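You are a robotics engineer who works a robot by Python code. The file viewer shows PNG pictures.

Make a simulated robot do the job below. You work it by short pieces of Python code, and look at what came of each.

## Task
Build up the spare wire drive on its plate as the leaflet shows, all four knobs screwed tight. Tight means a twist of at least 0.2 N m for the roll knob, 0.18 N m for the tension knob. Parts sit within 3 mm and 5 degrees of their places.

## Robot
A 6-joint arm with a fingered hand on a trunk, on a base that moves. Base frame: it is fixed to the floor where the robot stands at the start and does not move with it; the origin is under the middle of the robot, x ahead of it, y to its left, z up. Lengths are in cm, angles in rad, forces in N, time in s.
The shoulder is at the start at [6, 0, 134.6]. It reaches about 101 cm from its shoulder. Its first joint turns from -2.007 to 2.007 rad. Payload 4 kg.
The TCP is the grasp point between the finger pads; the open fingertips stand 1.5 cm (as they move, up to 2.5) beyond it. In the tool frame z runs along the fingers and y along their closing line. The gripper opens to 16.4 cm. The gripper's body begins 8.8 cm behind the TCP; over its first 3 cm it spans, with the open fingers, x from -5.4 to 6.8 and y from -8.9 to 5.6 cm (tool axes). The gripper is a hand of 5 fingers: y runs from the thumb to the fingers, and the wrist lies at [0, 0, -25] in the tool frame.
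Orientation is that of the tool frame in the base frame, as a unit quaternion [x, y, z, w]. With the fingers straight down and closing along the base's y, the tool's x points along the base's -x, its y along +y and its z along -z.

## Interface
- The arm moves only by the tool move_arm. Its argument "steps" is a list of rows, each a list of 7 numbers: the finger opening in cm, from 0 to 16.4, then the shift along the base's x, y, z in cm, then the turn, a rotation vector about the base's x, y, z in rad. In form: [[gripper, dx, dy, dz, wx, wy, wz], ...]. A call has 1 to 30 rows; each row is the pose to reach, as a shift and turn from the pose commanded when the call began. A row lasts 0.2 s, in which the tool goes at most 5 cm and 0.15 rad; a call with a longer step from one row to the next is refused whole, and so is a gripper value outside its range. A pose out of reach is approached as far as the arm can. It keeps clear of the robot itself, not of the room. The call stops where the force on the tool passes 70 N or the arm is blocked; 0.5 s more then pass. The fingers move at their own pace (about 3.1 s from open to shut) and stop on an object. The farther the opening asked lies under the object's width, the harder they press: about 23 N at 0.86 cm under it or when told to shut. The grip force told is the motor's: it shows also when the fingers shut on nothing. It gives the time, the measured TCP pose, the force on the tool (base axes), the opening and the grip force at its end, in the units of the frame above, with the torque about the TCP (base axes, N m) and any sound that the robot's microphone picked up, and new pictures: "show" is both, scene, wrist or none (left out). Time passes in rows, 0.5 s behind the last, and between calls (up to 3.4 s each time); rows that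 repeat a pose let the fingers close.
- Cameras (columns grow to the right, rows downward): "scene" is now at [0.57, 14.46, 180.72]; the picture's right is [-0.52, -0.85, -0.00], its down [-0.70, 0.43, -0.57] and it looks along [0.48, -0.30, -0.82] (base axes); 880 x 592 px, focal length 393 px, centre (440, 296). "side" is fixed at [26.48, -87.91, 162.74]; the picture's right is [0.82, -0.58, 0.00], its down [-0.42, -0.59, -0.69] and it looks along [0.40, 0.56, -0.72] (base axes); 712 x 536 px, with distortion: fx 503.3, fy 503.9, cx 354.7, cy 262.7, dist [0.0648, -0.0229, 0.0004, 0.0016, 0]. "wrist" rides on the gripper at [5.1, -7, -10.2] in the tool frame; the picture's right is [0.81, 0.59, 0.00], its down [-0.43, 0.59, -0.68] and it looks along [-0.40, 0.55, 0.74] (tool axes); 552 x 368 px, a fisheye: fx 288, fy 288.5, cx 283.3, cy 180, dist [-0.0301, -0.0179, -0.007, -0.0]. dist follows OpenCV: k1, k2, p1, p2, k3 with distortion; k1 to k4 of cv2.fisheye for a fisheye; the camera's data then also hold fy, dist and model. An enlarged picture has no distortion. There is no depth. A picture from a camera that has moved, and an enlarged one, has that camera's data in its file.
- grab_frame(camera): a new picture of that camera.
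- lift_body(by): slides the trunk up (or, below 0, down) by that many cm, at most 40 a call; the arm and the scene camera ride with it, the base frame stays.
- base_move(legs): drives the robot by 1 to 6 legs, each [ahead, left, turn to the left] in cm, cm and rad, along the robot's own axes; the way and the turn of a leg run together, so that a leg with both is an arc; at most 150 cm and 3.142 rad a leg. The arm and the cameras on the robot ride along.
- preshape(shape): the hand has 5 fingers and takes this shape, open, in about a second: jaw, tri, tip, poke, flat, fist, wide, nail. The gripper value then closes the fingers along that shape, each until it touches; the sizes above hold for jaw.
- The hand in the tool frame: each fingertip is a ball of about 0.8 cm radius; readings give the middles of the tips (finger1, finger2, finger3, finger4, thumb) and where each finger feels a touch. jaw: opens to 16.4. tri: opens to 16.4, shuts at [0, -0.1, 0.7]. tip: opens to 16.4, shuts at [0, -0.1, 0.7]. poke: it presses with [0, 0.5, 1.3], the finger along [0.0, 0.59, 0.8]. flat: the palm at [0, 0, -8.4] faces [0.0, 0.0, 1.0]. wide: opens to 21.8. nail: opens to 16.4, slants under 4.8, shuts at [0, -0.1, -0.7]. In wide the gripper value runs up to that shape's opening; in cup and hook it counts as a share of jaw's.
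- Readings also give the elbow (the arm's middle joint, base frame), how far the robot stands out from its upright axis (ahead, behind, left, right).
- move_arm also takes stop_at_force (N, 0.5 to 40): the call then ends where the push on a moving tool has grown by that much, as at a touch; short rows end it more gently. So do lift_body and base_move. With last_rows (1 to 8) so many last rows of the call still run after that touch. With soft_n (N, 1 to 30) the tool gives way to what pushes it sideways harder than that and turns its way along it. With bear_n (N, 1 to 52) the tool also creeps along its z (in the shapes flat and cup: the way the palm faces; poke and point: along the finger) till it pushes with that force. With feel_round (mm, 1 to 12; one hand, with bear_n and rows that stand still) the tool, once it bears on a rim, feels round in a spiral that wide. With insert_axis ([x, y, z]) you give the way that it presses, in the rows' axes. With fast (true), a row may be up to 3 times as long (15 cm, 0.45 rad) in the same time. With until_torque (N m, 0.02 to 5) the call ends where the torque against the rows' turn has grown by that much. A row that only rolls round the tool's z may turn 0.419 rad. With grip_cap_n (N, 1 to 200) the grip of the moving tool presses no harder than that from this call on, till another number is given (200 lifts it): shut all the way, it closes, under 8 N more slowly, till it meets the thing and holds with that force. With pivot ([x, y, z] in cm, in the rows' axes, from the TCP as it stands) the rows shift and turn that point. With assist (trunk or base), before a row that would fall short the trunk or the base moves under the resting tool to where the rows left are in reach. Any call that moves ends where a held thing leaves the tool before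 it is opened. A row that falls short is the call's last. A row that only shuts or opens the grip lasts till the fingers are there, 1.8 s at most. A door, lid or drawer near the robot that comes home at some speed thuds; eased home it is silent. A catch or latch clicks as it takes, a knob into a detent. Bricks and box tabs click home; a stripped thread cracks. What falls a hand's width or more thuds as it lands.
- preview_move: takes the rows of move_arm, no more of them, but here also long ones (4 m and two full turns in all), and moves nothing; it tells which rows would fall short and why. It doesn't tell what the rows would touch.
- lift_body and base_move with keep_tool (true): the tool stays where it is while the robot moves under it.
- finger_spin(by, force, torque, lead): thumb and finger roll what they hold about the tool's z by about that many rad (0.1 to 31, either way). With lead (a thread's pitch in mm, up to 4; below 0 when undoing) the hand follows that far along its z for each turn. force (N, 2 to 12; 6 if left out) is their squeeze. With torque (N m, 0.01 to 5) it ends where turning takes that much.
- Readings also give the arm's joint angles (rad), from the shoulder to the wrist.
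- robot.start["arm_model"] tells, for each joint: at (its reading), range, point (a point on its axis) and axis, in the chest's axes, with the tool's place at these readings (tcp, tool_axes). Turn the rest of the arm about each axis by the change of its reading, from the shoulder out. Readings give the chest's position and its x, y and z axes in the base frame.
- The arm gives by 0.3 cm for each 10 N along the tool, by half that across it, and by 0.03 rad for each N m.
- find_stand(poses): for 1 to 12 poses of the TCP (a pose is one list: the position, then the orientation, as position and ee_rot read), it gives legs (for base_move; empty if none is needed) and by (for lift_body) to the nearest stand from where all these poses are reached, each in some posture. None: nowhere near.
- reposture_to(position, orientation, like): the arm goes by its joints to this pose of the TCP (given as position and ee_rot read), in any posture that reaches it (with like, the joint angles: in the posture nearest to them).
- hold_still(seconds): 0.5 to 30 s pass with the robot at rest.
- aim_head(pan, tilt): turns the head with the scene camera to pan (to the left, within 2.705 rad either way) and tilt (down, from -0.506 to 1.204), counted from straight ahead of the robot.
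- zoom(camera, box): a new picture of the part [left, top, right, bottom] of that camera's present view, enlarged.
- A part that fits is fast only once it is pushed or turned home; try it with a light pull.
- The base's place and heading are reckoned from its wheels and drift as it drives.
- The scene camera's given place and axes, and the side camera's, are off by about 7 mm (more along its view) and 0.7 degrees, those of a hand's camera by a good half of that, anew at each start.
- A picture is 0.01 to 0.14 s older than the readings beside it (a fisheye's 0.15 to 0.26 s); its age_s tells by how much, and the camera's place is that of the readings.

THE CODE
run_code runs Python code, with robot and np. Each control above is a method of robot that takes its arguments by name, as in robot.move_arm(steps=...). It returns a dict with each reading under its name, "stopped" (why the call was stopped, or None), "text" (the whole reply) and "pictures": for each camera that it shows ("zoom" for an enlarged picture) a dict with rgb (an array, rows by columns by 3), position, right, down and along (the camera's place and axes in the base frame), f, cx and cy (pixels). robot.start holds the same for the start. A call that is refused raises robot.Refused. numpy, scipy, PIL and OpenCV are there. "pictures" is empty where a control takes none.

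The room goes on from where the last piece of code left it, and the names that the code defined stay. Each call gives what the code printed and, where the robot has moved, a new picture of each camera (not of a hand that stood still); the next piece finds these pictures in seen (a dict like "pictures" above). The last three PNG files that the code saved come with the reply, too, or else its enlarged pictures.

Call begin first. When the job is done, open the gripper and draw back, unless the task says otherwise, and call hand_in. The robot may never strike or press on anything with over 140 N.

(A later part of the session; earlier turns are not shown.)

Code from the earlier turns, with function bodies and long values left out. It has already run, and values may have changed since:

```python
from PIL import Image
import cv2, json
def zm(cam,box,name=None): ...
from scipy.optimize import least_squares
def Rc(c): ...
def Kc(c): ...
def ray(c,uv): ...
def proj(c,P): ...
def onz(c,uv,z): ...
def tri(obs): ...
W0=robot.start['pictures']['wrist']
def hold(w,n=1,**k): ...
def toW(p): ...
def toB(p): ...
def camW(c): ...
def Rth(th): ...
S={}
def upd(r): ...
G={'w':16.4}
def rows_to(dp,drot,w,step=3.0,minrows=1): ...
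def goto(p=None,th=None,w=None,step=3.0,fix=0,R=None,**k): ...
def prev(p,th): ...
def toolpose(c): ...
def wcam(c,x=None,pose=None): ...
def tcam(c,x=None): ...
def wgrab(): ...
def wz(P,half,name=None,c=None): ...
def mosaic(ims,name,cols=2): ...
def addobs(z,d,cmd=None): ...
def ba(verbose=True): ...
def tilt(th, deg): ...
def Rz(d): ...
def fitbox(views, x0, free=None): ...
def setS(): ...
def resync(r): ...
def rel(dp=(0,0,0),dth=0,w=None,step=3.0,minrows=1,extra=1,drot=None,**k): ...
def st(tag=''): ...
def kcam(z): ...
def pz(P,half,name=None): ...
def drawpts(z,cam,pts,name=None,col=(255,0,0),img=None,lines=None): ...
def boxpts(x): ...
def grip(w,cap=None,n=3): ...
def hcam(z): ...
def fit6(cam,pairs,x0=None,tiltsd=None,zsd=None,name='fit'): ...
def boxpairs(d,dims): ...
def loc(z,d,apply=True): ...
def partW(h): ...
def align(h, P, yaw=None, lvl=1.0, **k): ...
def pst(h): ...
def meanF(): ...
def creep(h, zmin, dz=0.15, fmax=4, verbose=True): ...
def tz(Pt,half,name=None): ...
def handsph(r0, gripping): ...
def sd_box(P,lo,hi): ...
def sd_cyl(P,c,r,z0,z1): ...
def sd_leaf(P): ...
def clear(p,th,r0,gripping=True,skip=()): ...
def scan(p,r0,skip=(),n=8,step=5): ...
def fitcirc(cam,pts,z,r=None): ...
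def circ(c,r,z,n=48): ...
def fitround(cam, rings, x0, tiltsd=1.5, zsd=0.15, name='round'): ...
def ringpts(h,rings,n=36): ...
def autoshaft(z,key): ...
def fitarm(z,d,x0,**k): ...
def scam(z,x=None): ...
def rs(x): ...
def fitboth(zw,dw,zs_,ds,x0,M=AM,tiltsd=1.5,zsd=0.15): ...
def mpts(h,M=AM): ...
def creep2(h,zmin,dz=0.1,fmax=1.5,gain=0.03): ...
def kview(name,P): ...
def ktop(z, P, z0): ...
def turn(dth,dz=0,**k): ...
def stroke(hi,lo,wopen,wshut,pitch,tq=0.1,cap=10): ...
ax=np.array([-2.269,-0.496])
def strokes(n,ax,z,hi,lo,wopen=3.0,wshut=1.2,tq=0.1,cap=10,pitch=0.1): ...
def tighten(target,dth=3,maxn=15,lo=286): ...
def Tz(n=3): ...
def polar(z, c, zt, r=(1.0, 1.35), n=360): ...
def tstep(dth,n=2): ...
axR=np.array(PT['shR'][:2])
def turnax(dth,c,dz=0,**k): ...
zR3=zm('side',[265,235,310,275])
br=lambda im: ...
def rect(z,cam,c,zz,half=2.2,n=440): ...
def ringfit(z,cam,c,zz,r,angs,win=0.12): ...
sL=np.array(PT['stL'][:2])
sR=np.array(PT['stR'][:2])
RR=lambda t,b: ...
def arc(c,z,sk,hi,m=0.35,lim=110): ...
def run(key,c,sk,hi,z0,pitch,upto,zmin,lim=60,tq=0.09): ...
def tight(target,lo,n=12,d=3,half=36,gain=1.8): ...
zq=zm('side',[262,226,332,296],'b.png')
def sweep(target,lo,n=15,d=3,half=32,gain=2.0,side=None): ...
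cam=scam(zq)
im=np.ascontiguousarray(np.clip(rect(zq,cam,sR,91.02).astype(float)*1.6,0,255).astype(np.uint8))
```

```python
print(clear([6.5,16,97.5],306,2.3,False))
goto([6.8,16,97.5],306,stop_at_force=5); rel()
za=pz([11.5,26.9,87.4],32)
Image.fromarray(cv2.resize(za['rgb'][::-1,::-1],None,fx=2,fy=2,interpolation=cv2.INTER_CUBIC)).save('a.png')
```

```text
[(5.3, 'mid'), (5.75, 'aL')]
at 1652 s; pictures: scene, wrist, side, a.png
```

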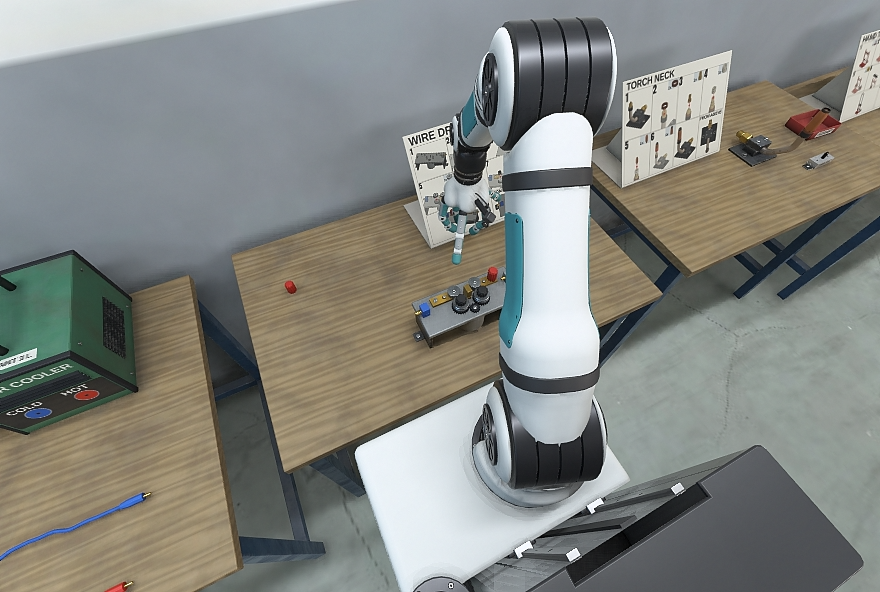

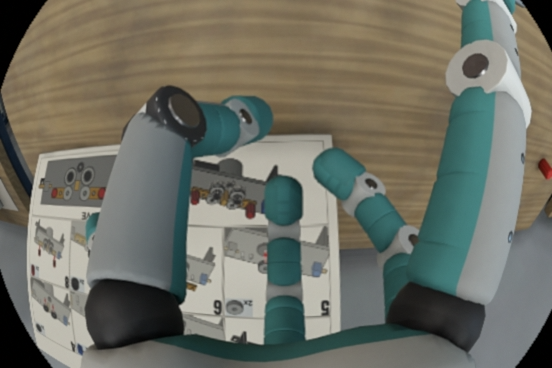

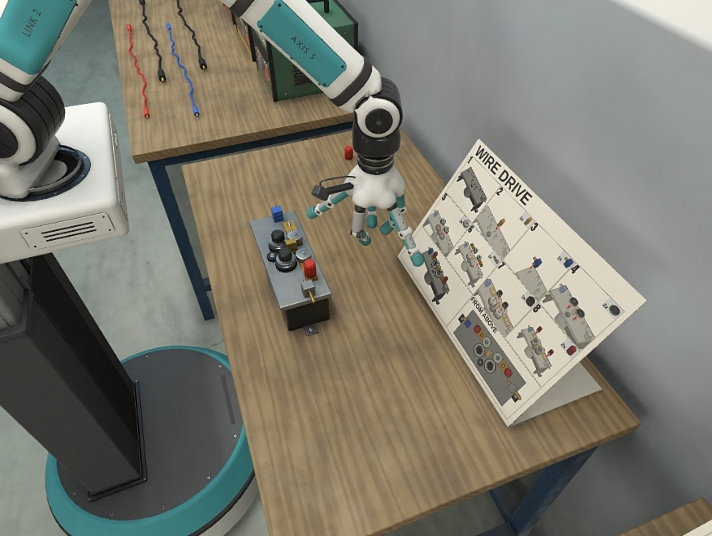

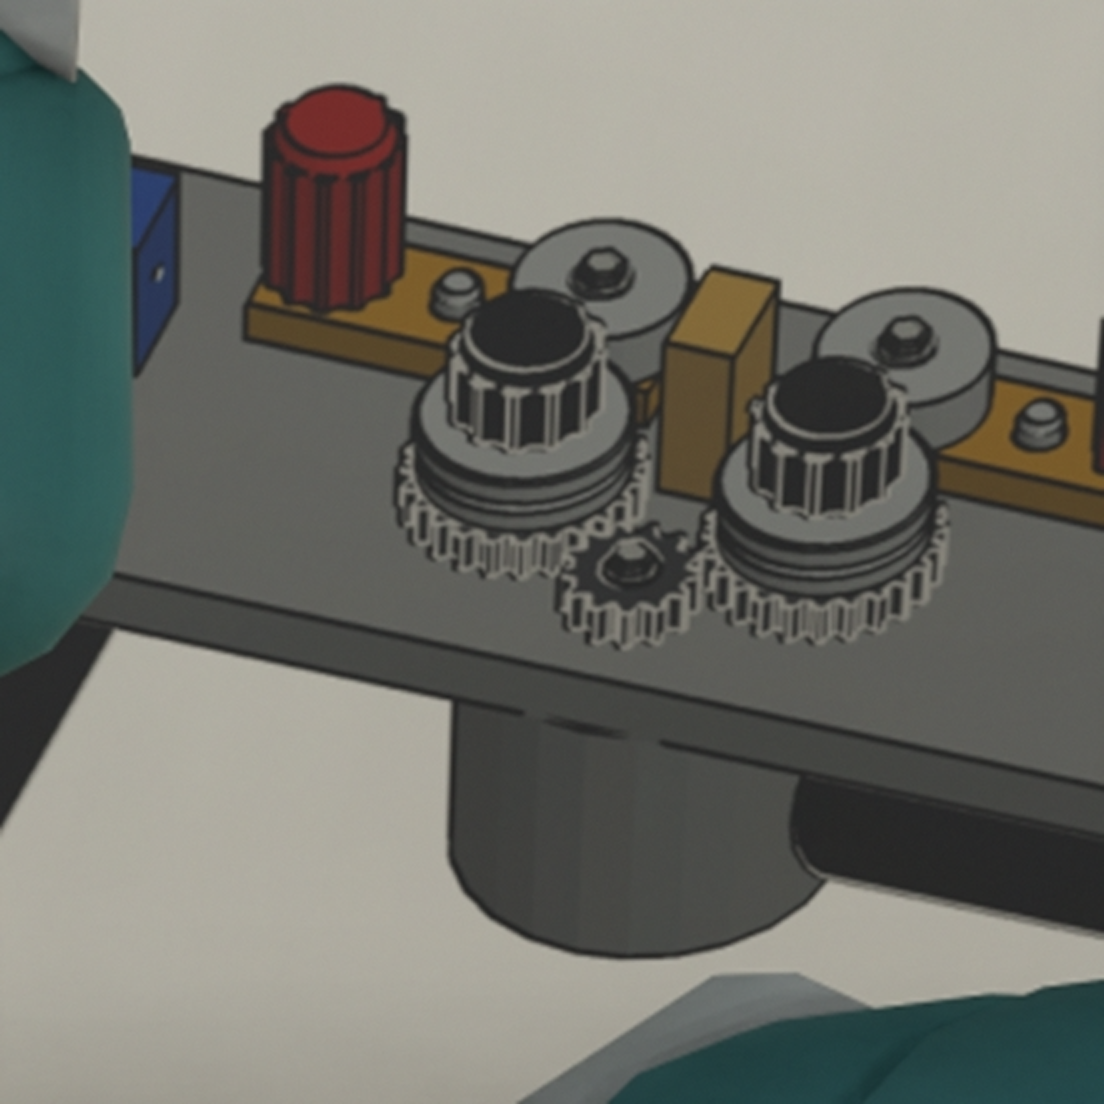

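```python
P3=np.array([(-4.748,3.0,91.7),(5.67,2.92,91.71),(0.445,-2.468,91.55),(-2.238,2.98,92.69),(3.16,2.93,92.69),(-0.14,0.42,93.85),(1.06,0.42,93.85),(1.06,2.37,93.85),(-0.14,2.37,93.85),(-0.14,0.42,90.42),(-8.05,1.9,91.02),(-8.05,1.9,90.42)])
P2=np.array([(458,280),(1040,411),(630,549),(603,258),(908,327),(667,344),(733,357),(779,281),(713,267),(661,486),(246,305),(246,339)],float)
O=np.array([0,0,92.])
def pj(x,P):
    Q=np.c_[np.atleast_2d(P)-O,np.ones(len(np.atleast_2d(P)))]; w=1+Q[:,:3]@x[8:11]; return np.c_[Q@x[:4]/w,Q@x[4:8]/w]
s=least_squares(lambda x:np.r_[(pj(x,P3)-P2).ravel(),x[8:11]/0.01],np.r_[55,20,0,600,12,-35,-42,400,0,0,0]); x=s.x; print(x.round(3)); print((pj(x,P3)-P2).round(1).tolist())
for nm,c,uv in(('kL',ax,(526,327)),('kR',axR,(829,395)),('red',sL,(338,120))):
    q=least_squares(lambda z:pj(x,[c[0],c[1],z[0]])[0]-uv,[94.]); print(nm,q.x,q.fun)
im=np.ascontiguousarray(cv2.resize(za['rgb'][::-1,::-1],None,fx=2,fy=2,interpolation=cv2.INTER_CUBIC))
for P in np.r_[P3,circ(ax,1.0,94.23),circ(axR,1.0,94.23),circ(sL,0.85,94.52),circ(ax,1.8,92.47),circ(axR,1.8,92.47),circ(sL,1.16,91.3),circ(ax,1.3,92.65)]:
    u=pj(x,P)[0]; cv2.circle(im,(int(u[0]*16),int(u[1]*16)),24,(0,255,0),-1,cv2.LINE_AA,4)
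Image.fromarray(im[50:700,200:1104]).resize((1356,975)).save('a.png')
```

```text
[ 55.952  11.086  -1.421 661.135  12.952 -44.262 -43.841 438.684   0.003  -0.016  -0.005]
[[0.1, -5.1], [0.7, -3.9], [1.2, -0.0], [1.2, 5.4], [-0.6, 6.6], [-0.2, -0.9], [-0.7, 0.5], [0.6, -1.9], [-0.9, -3.1], [-1.5, 1.0], [-0.0, 4.4], [0.0, -3.0]]
kL [94.465] [5.709 0.193]
kR [94.42] [-4.95  -0.354]
red [94.413] [-7.183 -0.058]
at 1652 s; pictures: a.png
```

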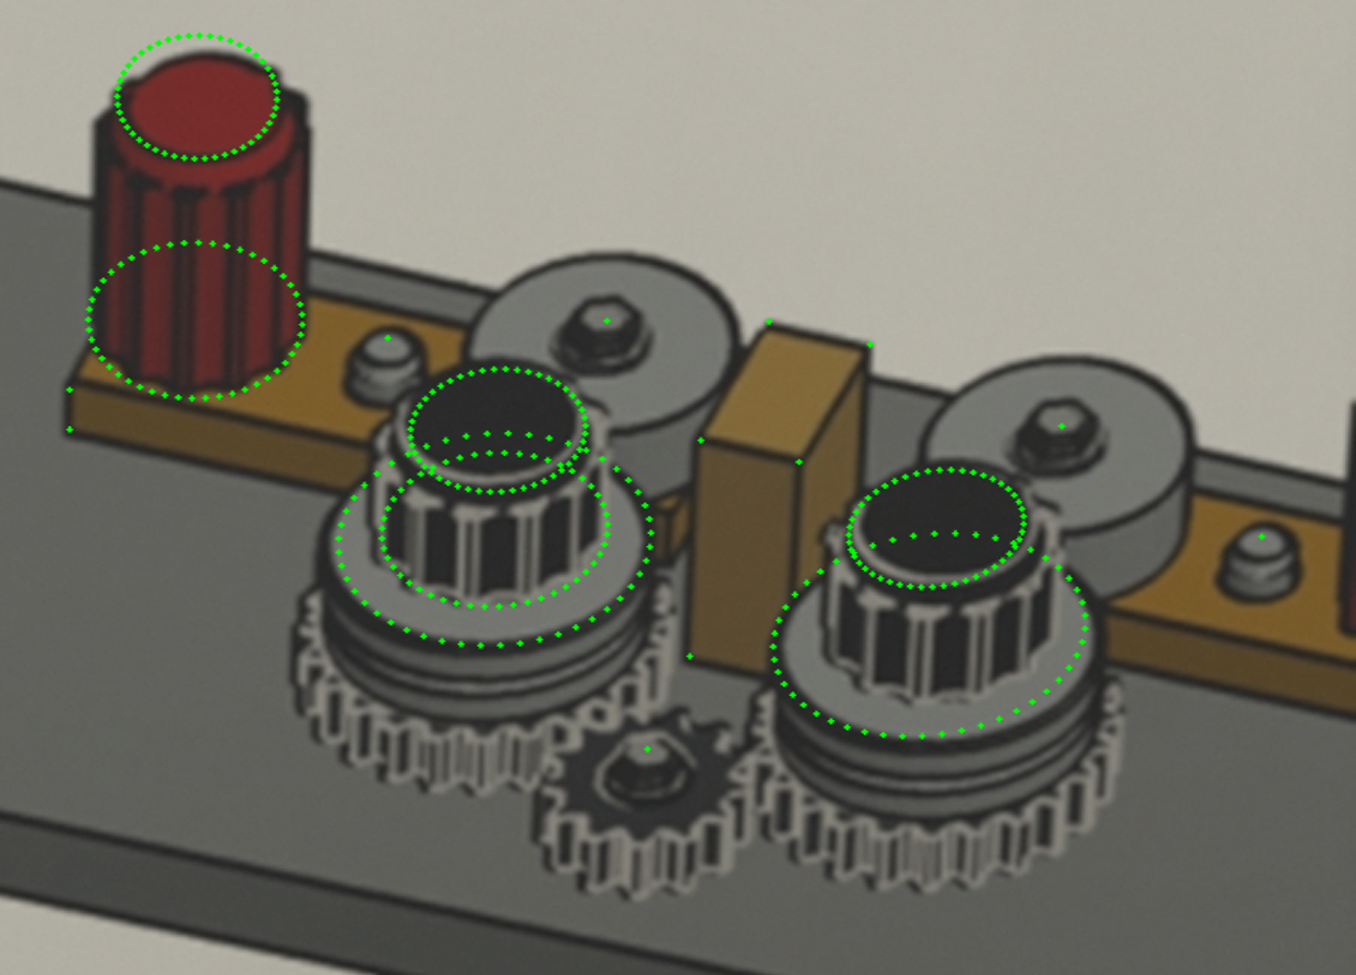

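```python
goto([None,None,103]); goto([axR[0],axR[1],103],250); goto([axR[0],axR[1],96.5],250); goto([axR[0],axR[1],94.25],250,stop_at_force=4); rel()
grip(0.8,cap=24,n=5); st()
for i in range(8):
    rel([0,0,0.08],extra=3); print('z %.2f'%S['p'][2],meanF().round(1),S['w'],S['r']['gripper_force'])
    if meanF()[2]<-8: break
sweep(0.33,195,n=12)
```

```text
p [ 3.18 -0.53 94.26] meas [ 3.25 -0.51 94.28] th 250.01 tilt [-0.05 -0.05] w 2.17 gf 16.1 F [1.4 0.8 0.5] T [0.04 0.01 0.  ] stop None t 1659.7 {'mean force': [0.1, 0.2, 0.4], 'touch': [None, [0.65, 1.02, 0.66], [-0.74, 1.01, 0.74], None, [0.03, -1.35, 0.54]]}
z 94.33 [ 0.4  0.3 -0.2] 2.17 16.4
z 94.41 [ 1.1 -0.2 -1.8] 2.21 18.6
z 94.49 [ 1.5 -0.5 -4.3] 2.17 22.6
z 94.57 [ 0.7  0.5 -5.3] 2.16 23.5
z 94.65 [ 1.3 -0.1 -8. ] 2.12 23.6
z 94.73 [ 1.4  0.  -8.5] 2.15 22.6
th 247.0 Tz [ 0.01 -0.02] F [ 1.  -2.  -8.2] w 2.15 gf 23.2 -xx-x [] 
th 244.0 Tz [0.08 0.07] F [-0.2 -1.  -8.9] w 2.22 gf 23.2 -xx-x [] 
th 241.0 Tz [0.12 0.14] F [-0.1  0.6 -9.7] w 2.18 gf 22.3 -xx-x [] 
th 238.0 Tz [0.14 0.14] F [ 1.6  1.1 -8.7] w 2.19 gf 23.0 -xx-x [] 
th 235.0 Tz [0.21 0.23] F [-0.1  1.9 -8.6] w 2.19 gf 22.7 -xx-x [] 
th 232.0 Tz [0.21 0.26] F [ 0.4  1.3 -8.2] w 2.12 gf 23.2 -xx-x [] 
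th 229.0 Tz [0.31 0.3 ] F [ 1.7  0.8 -8.7] w 2.19 gf 22.8 -xx-x [] 
th 226.0 Tz [0.37 0.37] F [ 2.5  0.  -7.4] w 2.19 gf 22.8 -xx-x []
at 1680 s; pictures: scene, wrist, side, a.png
```

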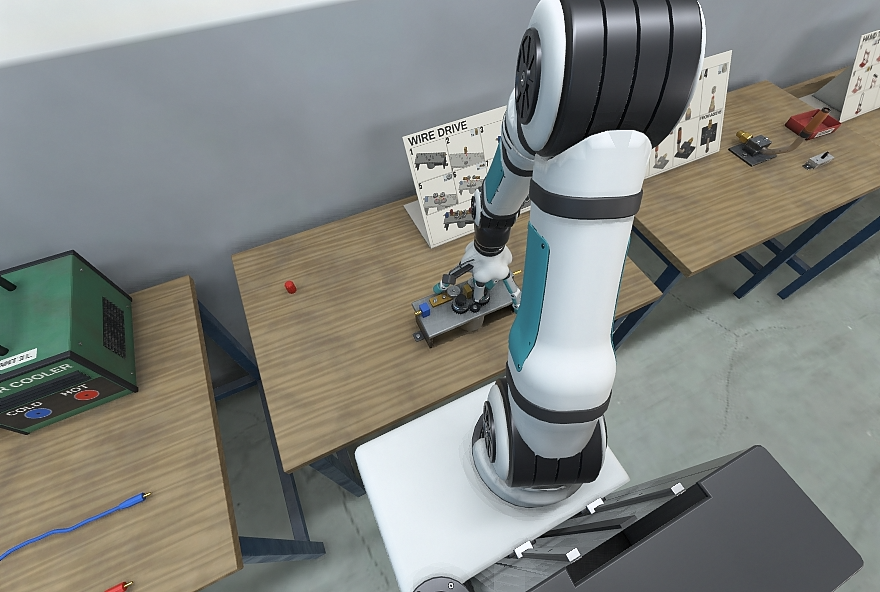

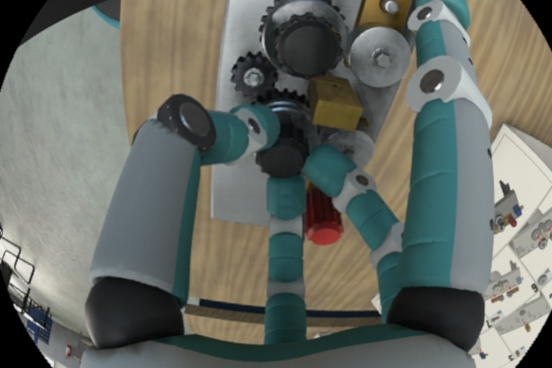

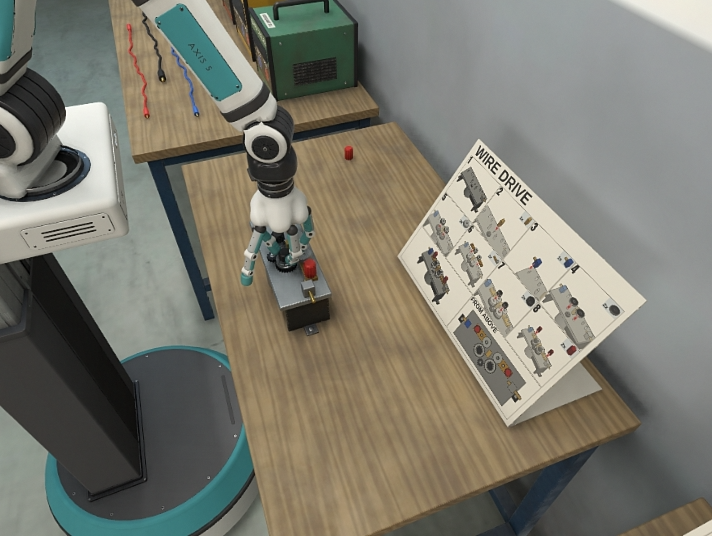

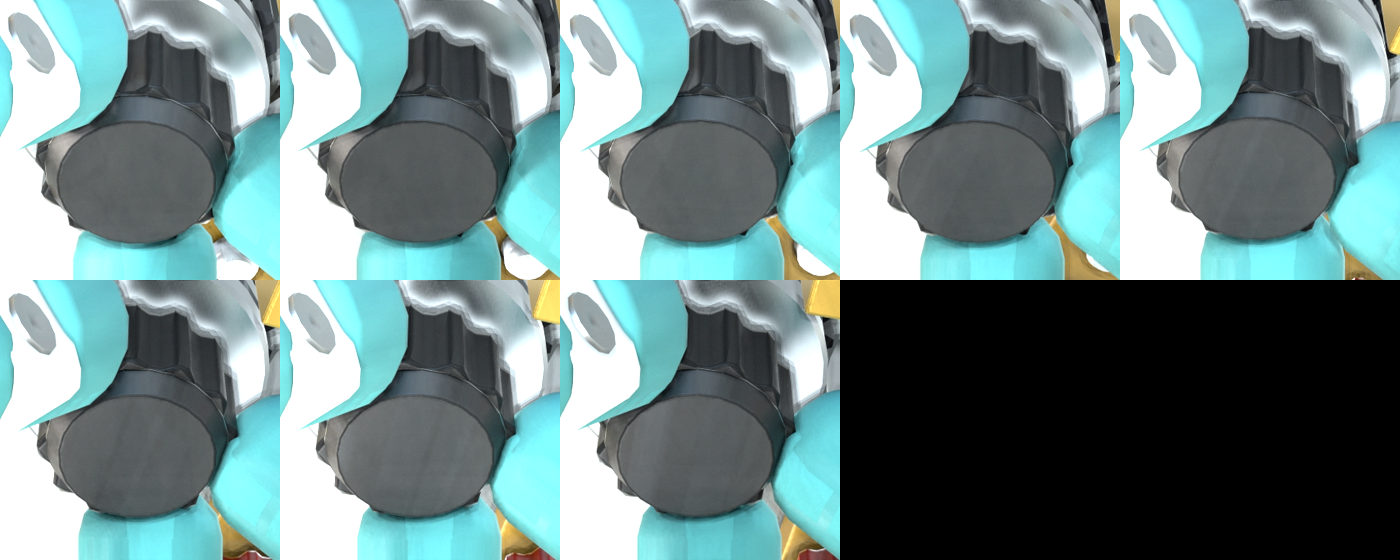

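```python
def rep(tag=''):
    r=S['r']; print(tag,'th %.1f'%S['th'],'F',meanF().round(1),'T',S['T'].round(2),'w',S['w'],'gf',r['gripper_force'],r.get('heard',''),r['stopped'] or ''); return S['T'][2]
free=False
for d in ([0.2,0,0],[-0.2,0.2,0],[-0.2,-0.2,0],[0.2,-0.2,0],[0,0.2,0],[0,0,-0.2],[0,0,-0.2],[0,0,-0.15]):
    rel(d,extra=3); t=rep(str(d))
    if t<0.2 or S['r'].get('heard'): free=True; break
print(free)
za=tz([0,0,1.0],32,'a.png')
```

```text
[0.2, 0, 0] th 226.0 F [-1.6  1.9 -6.2] T [0.03 0.01 0.36] w 2.2 gf 22.8  
[-0.2, 0.2, 0] th 226.0 F [ 2.  -2.  -5.2] T [-0.02 -0.04  0.38] w 2.25 gf 22.8  
[-0.2, -0.2, 0] th 226.0 F [ 5.3  1.1 -7.7] T [ 0.02 -0.01  0.37] w 2.22 gf 22.4  
[0.2, -0.2, 0] th 226.0 F [ 0.4  4.2 -6.7] T [0.05 0.01 0.35] w 2.21 gf 23.2  
[0, 0.2, 0] th 226.0 F [ 1.5  1.8 -5.9] T [ 0.06 -0.02  0.34] w 2.21 gf 23.2  
[0, 0, -0.2] th 226.0 F [ 2.2  0.5 -3.2] T [ 0.02 -0.01  0.34] w 2.21 gf 22.9  
[0, 0, -0.2] th 226.0 F [3.6 1.  0. ] T [ 0.06 -0.02  0.33] w 2.24 gf 22.6  
[0, 0, -0.15] th 226.0 F [3.4 1.  3.2] T [ 0.03 -0.    0.35] w 2.25 gf 23.4  
False
at 1689 s; pictures: scene, wrist, side, a.png
```

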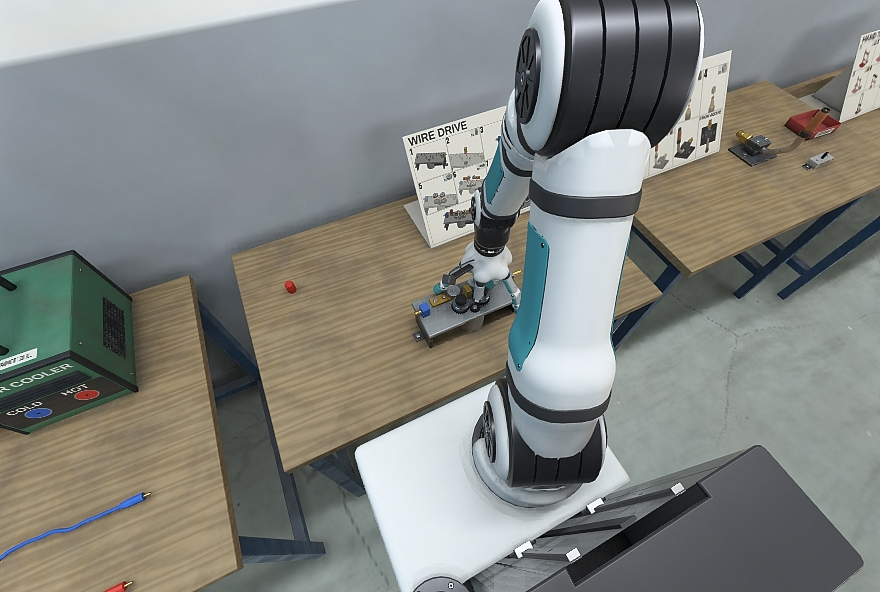

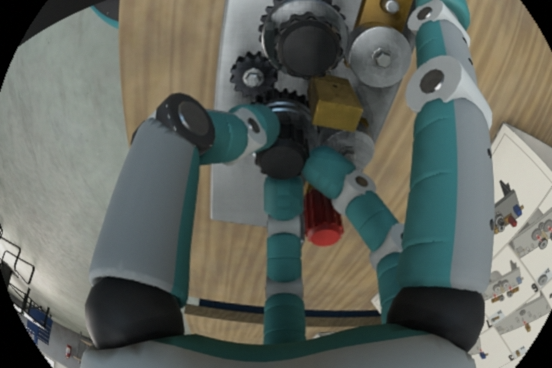

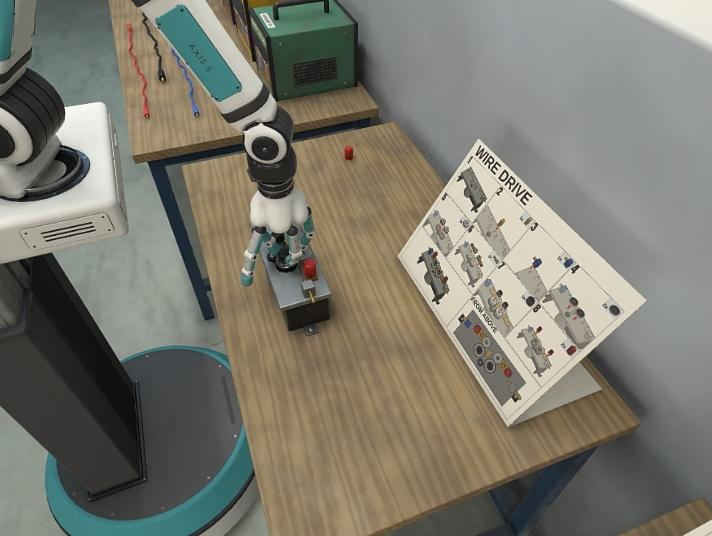

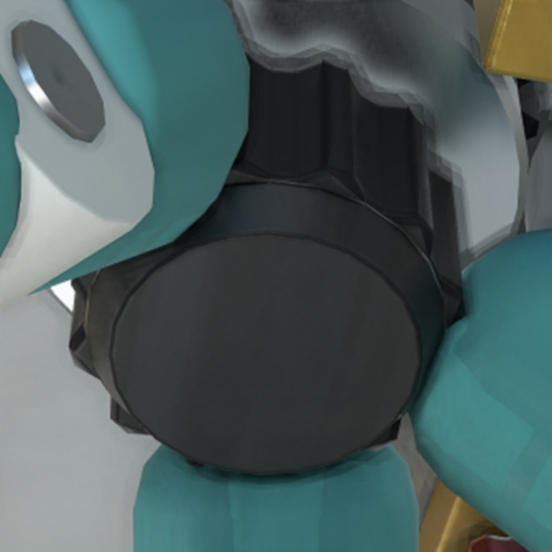

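```python
rel(dth=8,extra=1); grip(3.0,n=3); goto([axR[0],axR[1],94.32],194,stop_at_force=5)
grip(0.8,cap=18,n=5)
LOG=[]
def fine(dth,n):
    for i in range(n):
        r=rel(dth=dth,minrows=1,extra=2); v=[S['T'][2]]; hd=r.get('heard','')
        for j in range(2):
            q=robot.hold_still(seconds=0.5); v.append(q['wrist_torque'][2]); hd=hd or q.get('heard','')
        LOG.append((S['th'],np.mean(v))); print('%.0f:%.2f'%LOG[-1],hd,end=' ')
        if abs(np.mean(v))>0.3 or hd: break
    print()
fine(5,12)
fine(-4,15)
```

```text
199:-0.03  204:-0.11  209:-0.10  214:-0.08  219:-0.06  224:-0.07  229:-0.07  234:-0.06  239:-0.06  244:-0.03  249:-0.03  254:-0.04  
250:0.01  246:0.03  242:0.05  238:0.05  234:0.05  230:0.07  226:0.07  222:0.06  218:0.10  214:0.07  210:0.11  206:0.09  202:0.11  198:0.10  194:0.12
at 1743 s; pictures: scene, wrist, side
```

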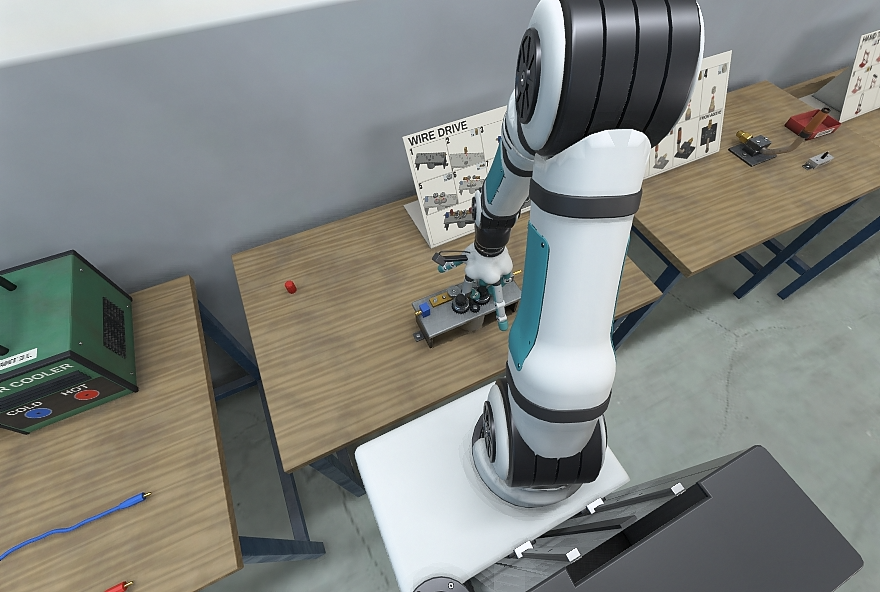

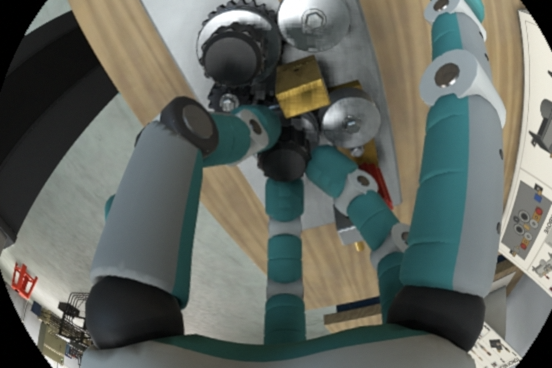

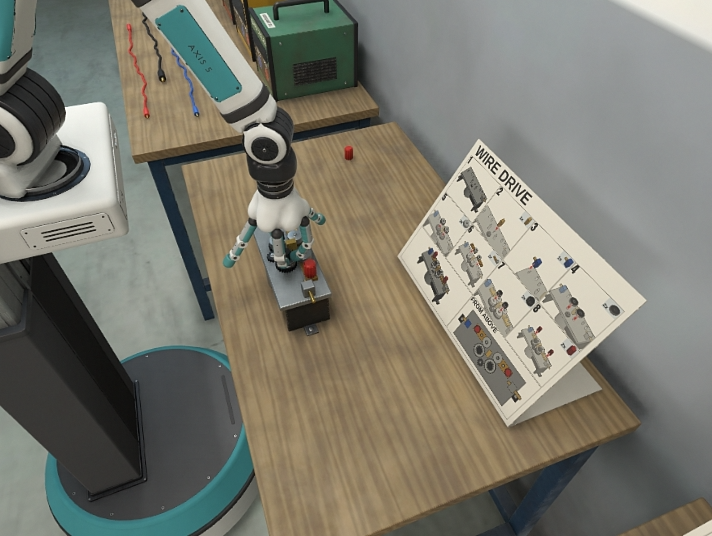

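```python
def brisk(deg,per=0.4):
    n=int(np.ceil(abs(np.radians(deg))/per)); rows=[[G['w'],0,0,0,0,0,float(np.radians(deg)*(i+1)/n)] for i in range(n)]; rows+=[rows[-1]]*3
    r=robot.move_arm(steps=rows); resync(r); return rep('brisk')
grip(3.0,n=3); goto([axR[0],axR[1],94.32],228,stop_at_force=5)
grip(0.8,cap=20,n=5)
fine(-4,2)
t0=S['th']; turn(253-S['th']); rep('back')
brisk(-(253-210)); fine(0.01,1)
za=tz([0,0,1.0],32,'a.png')
```

```text
224:0.08  220:0.14  
back th 253.0 F [-0.7  1.2  0. ] T [-0.   -0.02 -0.1 ] w 2.08 gf 20.1  
brisk th 209.9 F [ 1.5 -1.2  0.4] T [-0.01 -0.    0.11] w 2.14 gf 19.7  
210:0.20
at 1758 s; pictures: scene, wrist, side, a.png
```

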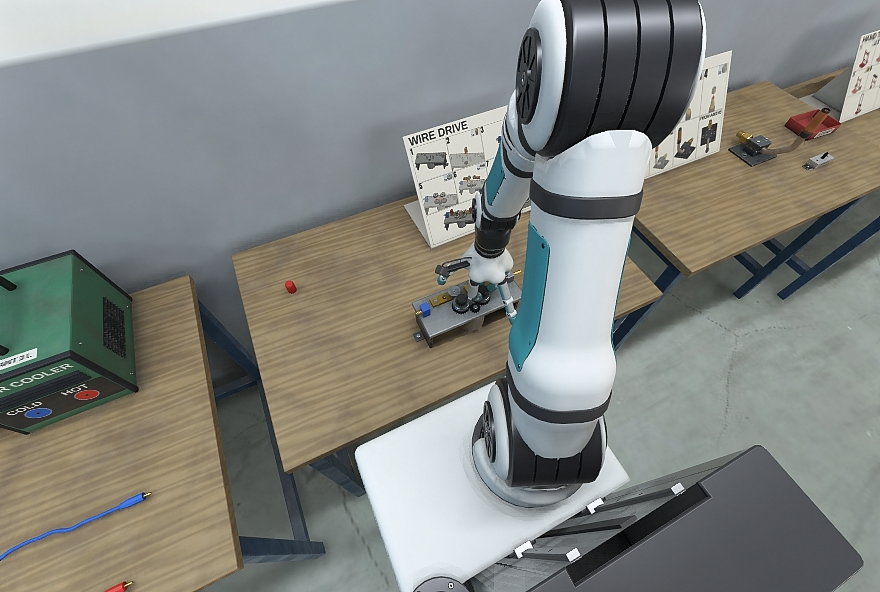

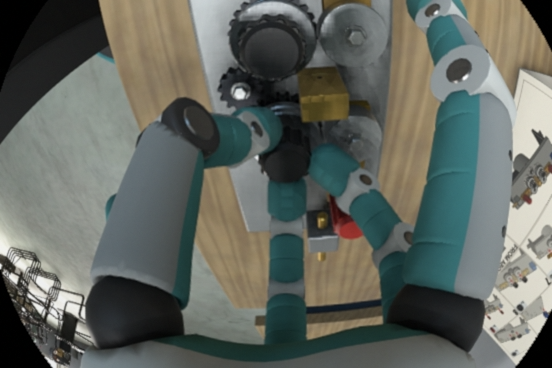

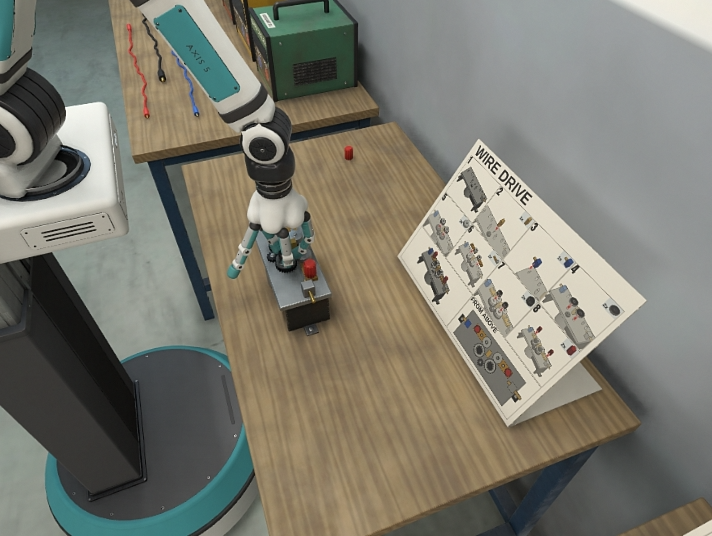

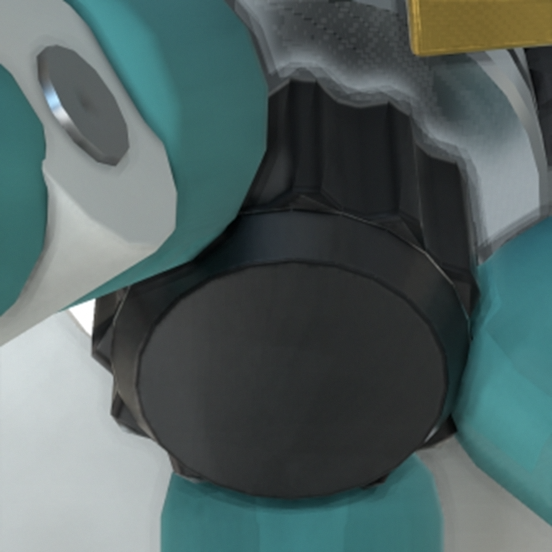

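```python
sweep(0.33,192,n=6)
```

```text
th 206.9 Tz [0.31 0.32] F [-3.4  4.9  0.2] w 2.12 gf 20.5 -xx-x [] 
th 203.9 Tz [-0.04 -0.1 ] F [ 2.3 -0.4  0.1] w 1.98 gf 19.8 -xx-x [] 
th 200.9 Tz [0.05 0.05] F [  7.2 -10.9   1.3] w 2.07 gf 19.8 -xx-x [] 
th 197.9 Tz [0.05 0.02] F [  6.1 -10.6   2.2] w 2.15 gf 20.0 -xx-x [] 
th 194.9 Tz [0.04 0.07] F [ 3.9 -9.3  2.3] w 2.14 gf 19.6 -xx-x [] 
arc end
at 1768 s; pictures: scene, wrist, side, a.png
```

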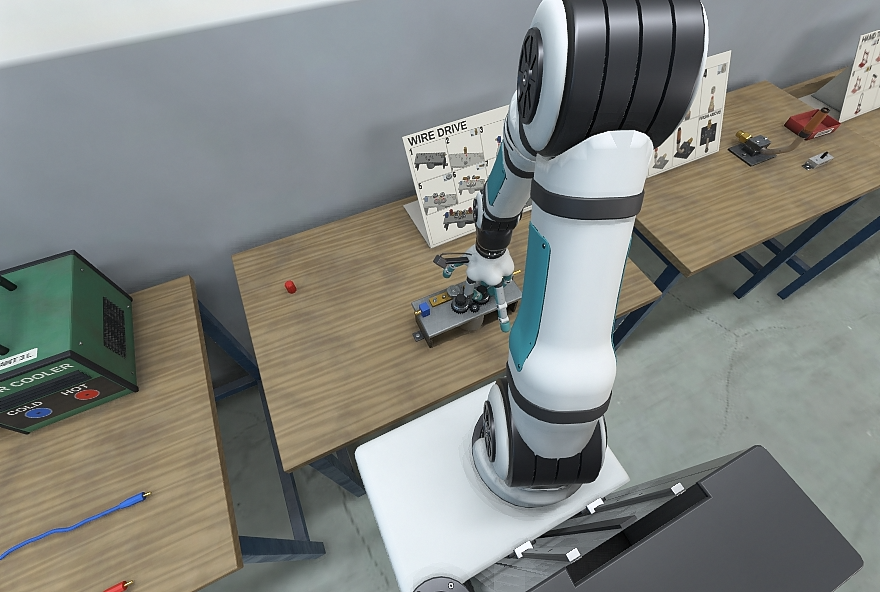

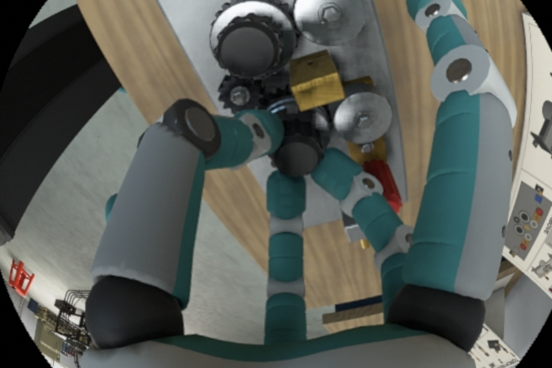

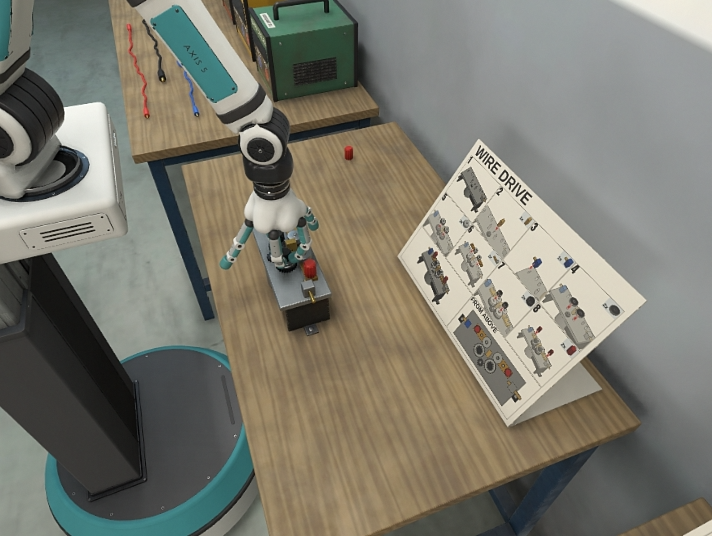

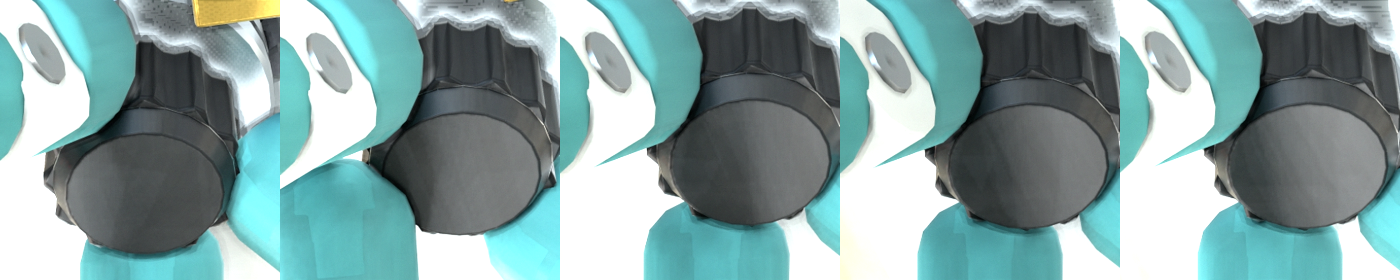

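```python
st(); grip(3.2,n=4); st(); resync(S['r'])
goto([axR[0],axR[1],94.4],215,stop_at_force=5); goto([axR[0],axR[1],94.32],240,stop_at_force=5); rel(); st()
zR4=zm('side',[265,235,310,275],'b.png')
Image.fromarray(cv2.resize(np.hstack([br(zR3['rgb'][150:390,210:430]),br(zR4['rgb'][150:390,210:430])]),None,fx=3,fy=3,interpolation=cv2.INTER_CUBIC)).save('a.png')
```

```text
p [ 3.15 -0.82 94.28] meas [ 3.22 -1.05 94.4 ] th 194.94 tilt [0.31 0.27] w 2.14 gf 19.6 F [  3.2 -10.7   1.8] T [ 0.01 -0.06  0.04] stop None t 1767.5 {'mean force': [3.9, -9.3, 2.3], 'touch': [None, [1.0, 1.31, 0.67], [-0.38, 1.07, 0.55], None, [0.19, -1.07, 0.49]]}
 p [ 3.15 -0.82 94.28] meas [ 3.16 -1.16 94.45] th 194.94 tilt [0.31 0.27] w 3.3 gf 0.1 F [ 0.2  0.6 -0.5] T [0.01 0.02 0.03] stop None t 1771.8 {'mean force': [0.7, -0.2, 0.0]}
 p [ 3.16 -0.54 94.31] meas [ 3.16 -0.55 94.31] th 240.03 tilt [-0.05 -0.03] w 3.28 gf 0.0 F [-0.6  0.4 -1. ] T [0.02 0.03 0.02] stop None t 1775.0 {'mean force': [-0.2, -0.2, 0.0]}
at 1775 s; pictures: scene, wrist, side, b.png, a.png
```

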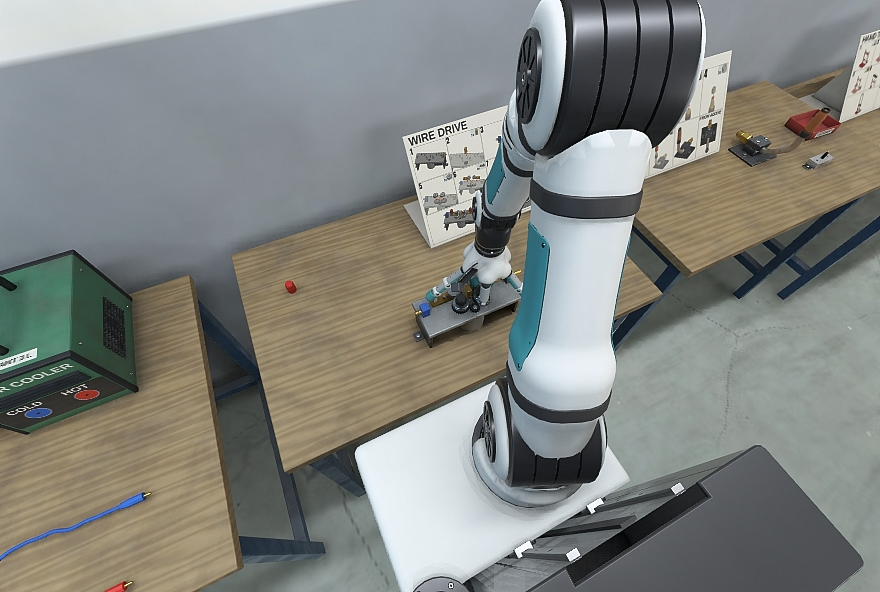

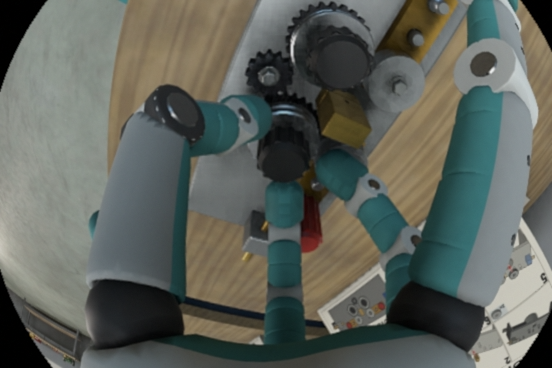

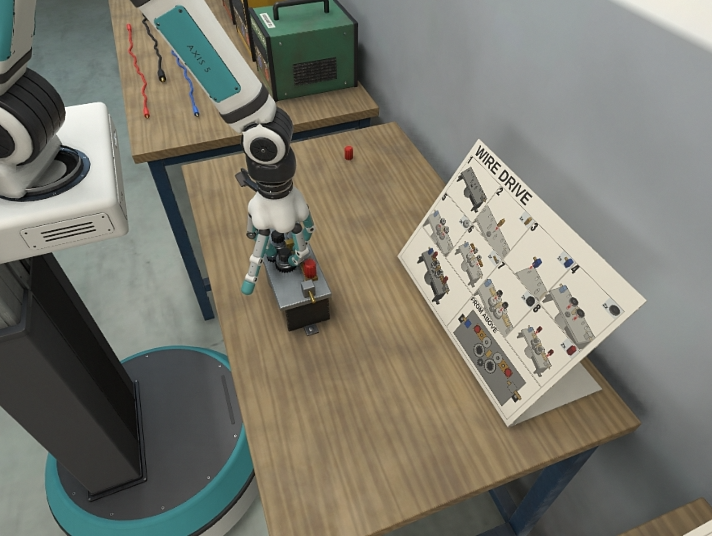

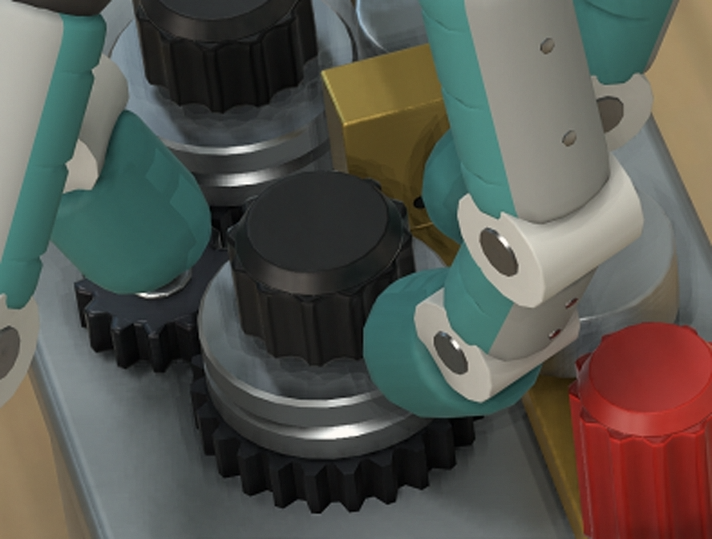

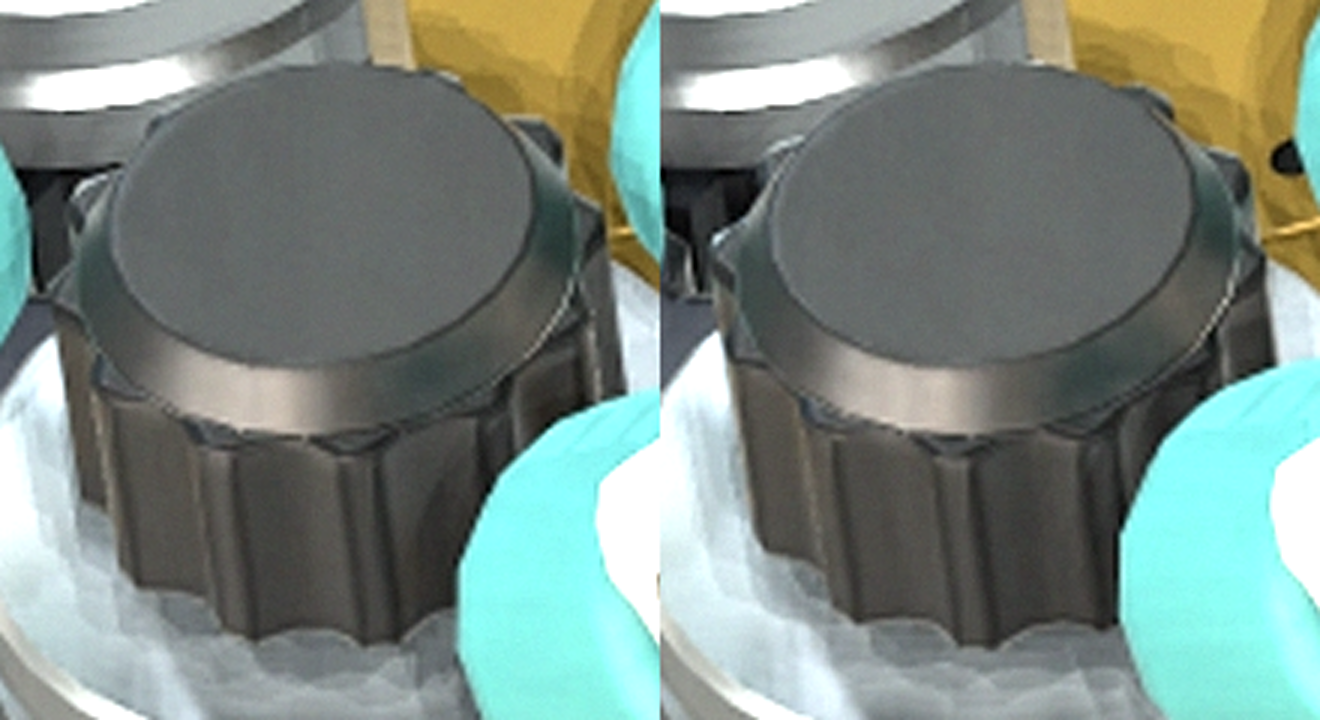

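```python
goto([axR[0],axR[1],94.3],252,stop_at_force=5)
grip(0.8,cap=20,n=6); st()
sweep(0.29,195,n=18)
```

```text
p [ 3.14 -0.53 94.36] meas [ 3.15 -0.6  94.23] th 251.97 tilt [-0.14 -0.08] w 2.49 gf 20.7 F [0.1 0.8 0.5] T [0.01 0.   0.  ] stop None t 1777.9 {'mean force': [0.3, 0.2, 0.2], 'touch': [None, [0.77, 0.99, 0.55], [-0.87, 1.03, 0.44], None, [-0.01, -1.24, 0.49]]}
th 249.1 Tz [0.03 0.04] F [1.4 0.  0.1] w 2.44 gf 20.1 -xx-x [] 
th 246.1 Tz [0.08 0.12] F [ 2.2 -0.6  0. ] w 2.41 gf 19.8 -xx-x [] 
th 243.1 Tz [0.09 0.1 ] F [ 1.2  0.2 -0.2] w 2.41 gf 19.9 -xx-x [] 
th 240.2 Tz [0.08 0.08] F [-0.3  0.6 -0. ] w 2.41 gf 19.8 -xx-x [] 
th 237.1 Tz [0.13 0.13] F [-0.1  1.6  0.4] w 2.41 gf 20.1 -xx-x [] 
th 234.1 Tz [0.08 0.12] F [-0.7  2.1  0.1] w 2.33 gf 19.8 -xx-x [] 
th 231.2 Tz [0.11 0.12] F [-0.9  2.4  0.2] w 2.33 gf 20.0 -xx-x [] 
th 228.2 Tz [0.18 0.21] F [0.7 1.3 0.4] w 2.41 gf 20.0 -xx-x [] 
th 225.2 Tz [0.25 0.25] F [ 1.2  0.4 -0.1] w 2.41 gf 20.6 -xx-x [] 
th 222.3 Tz [0.29 0.31] F [1.2 0.2 0.1] w 2.39 gf 19.7 -xx-x []
at 1795 s; pictures: scene, wrist, side, a.png
```

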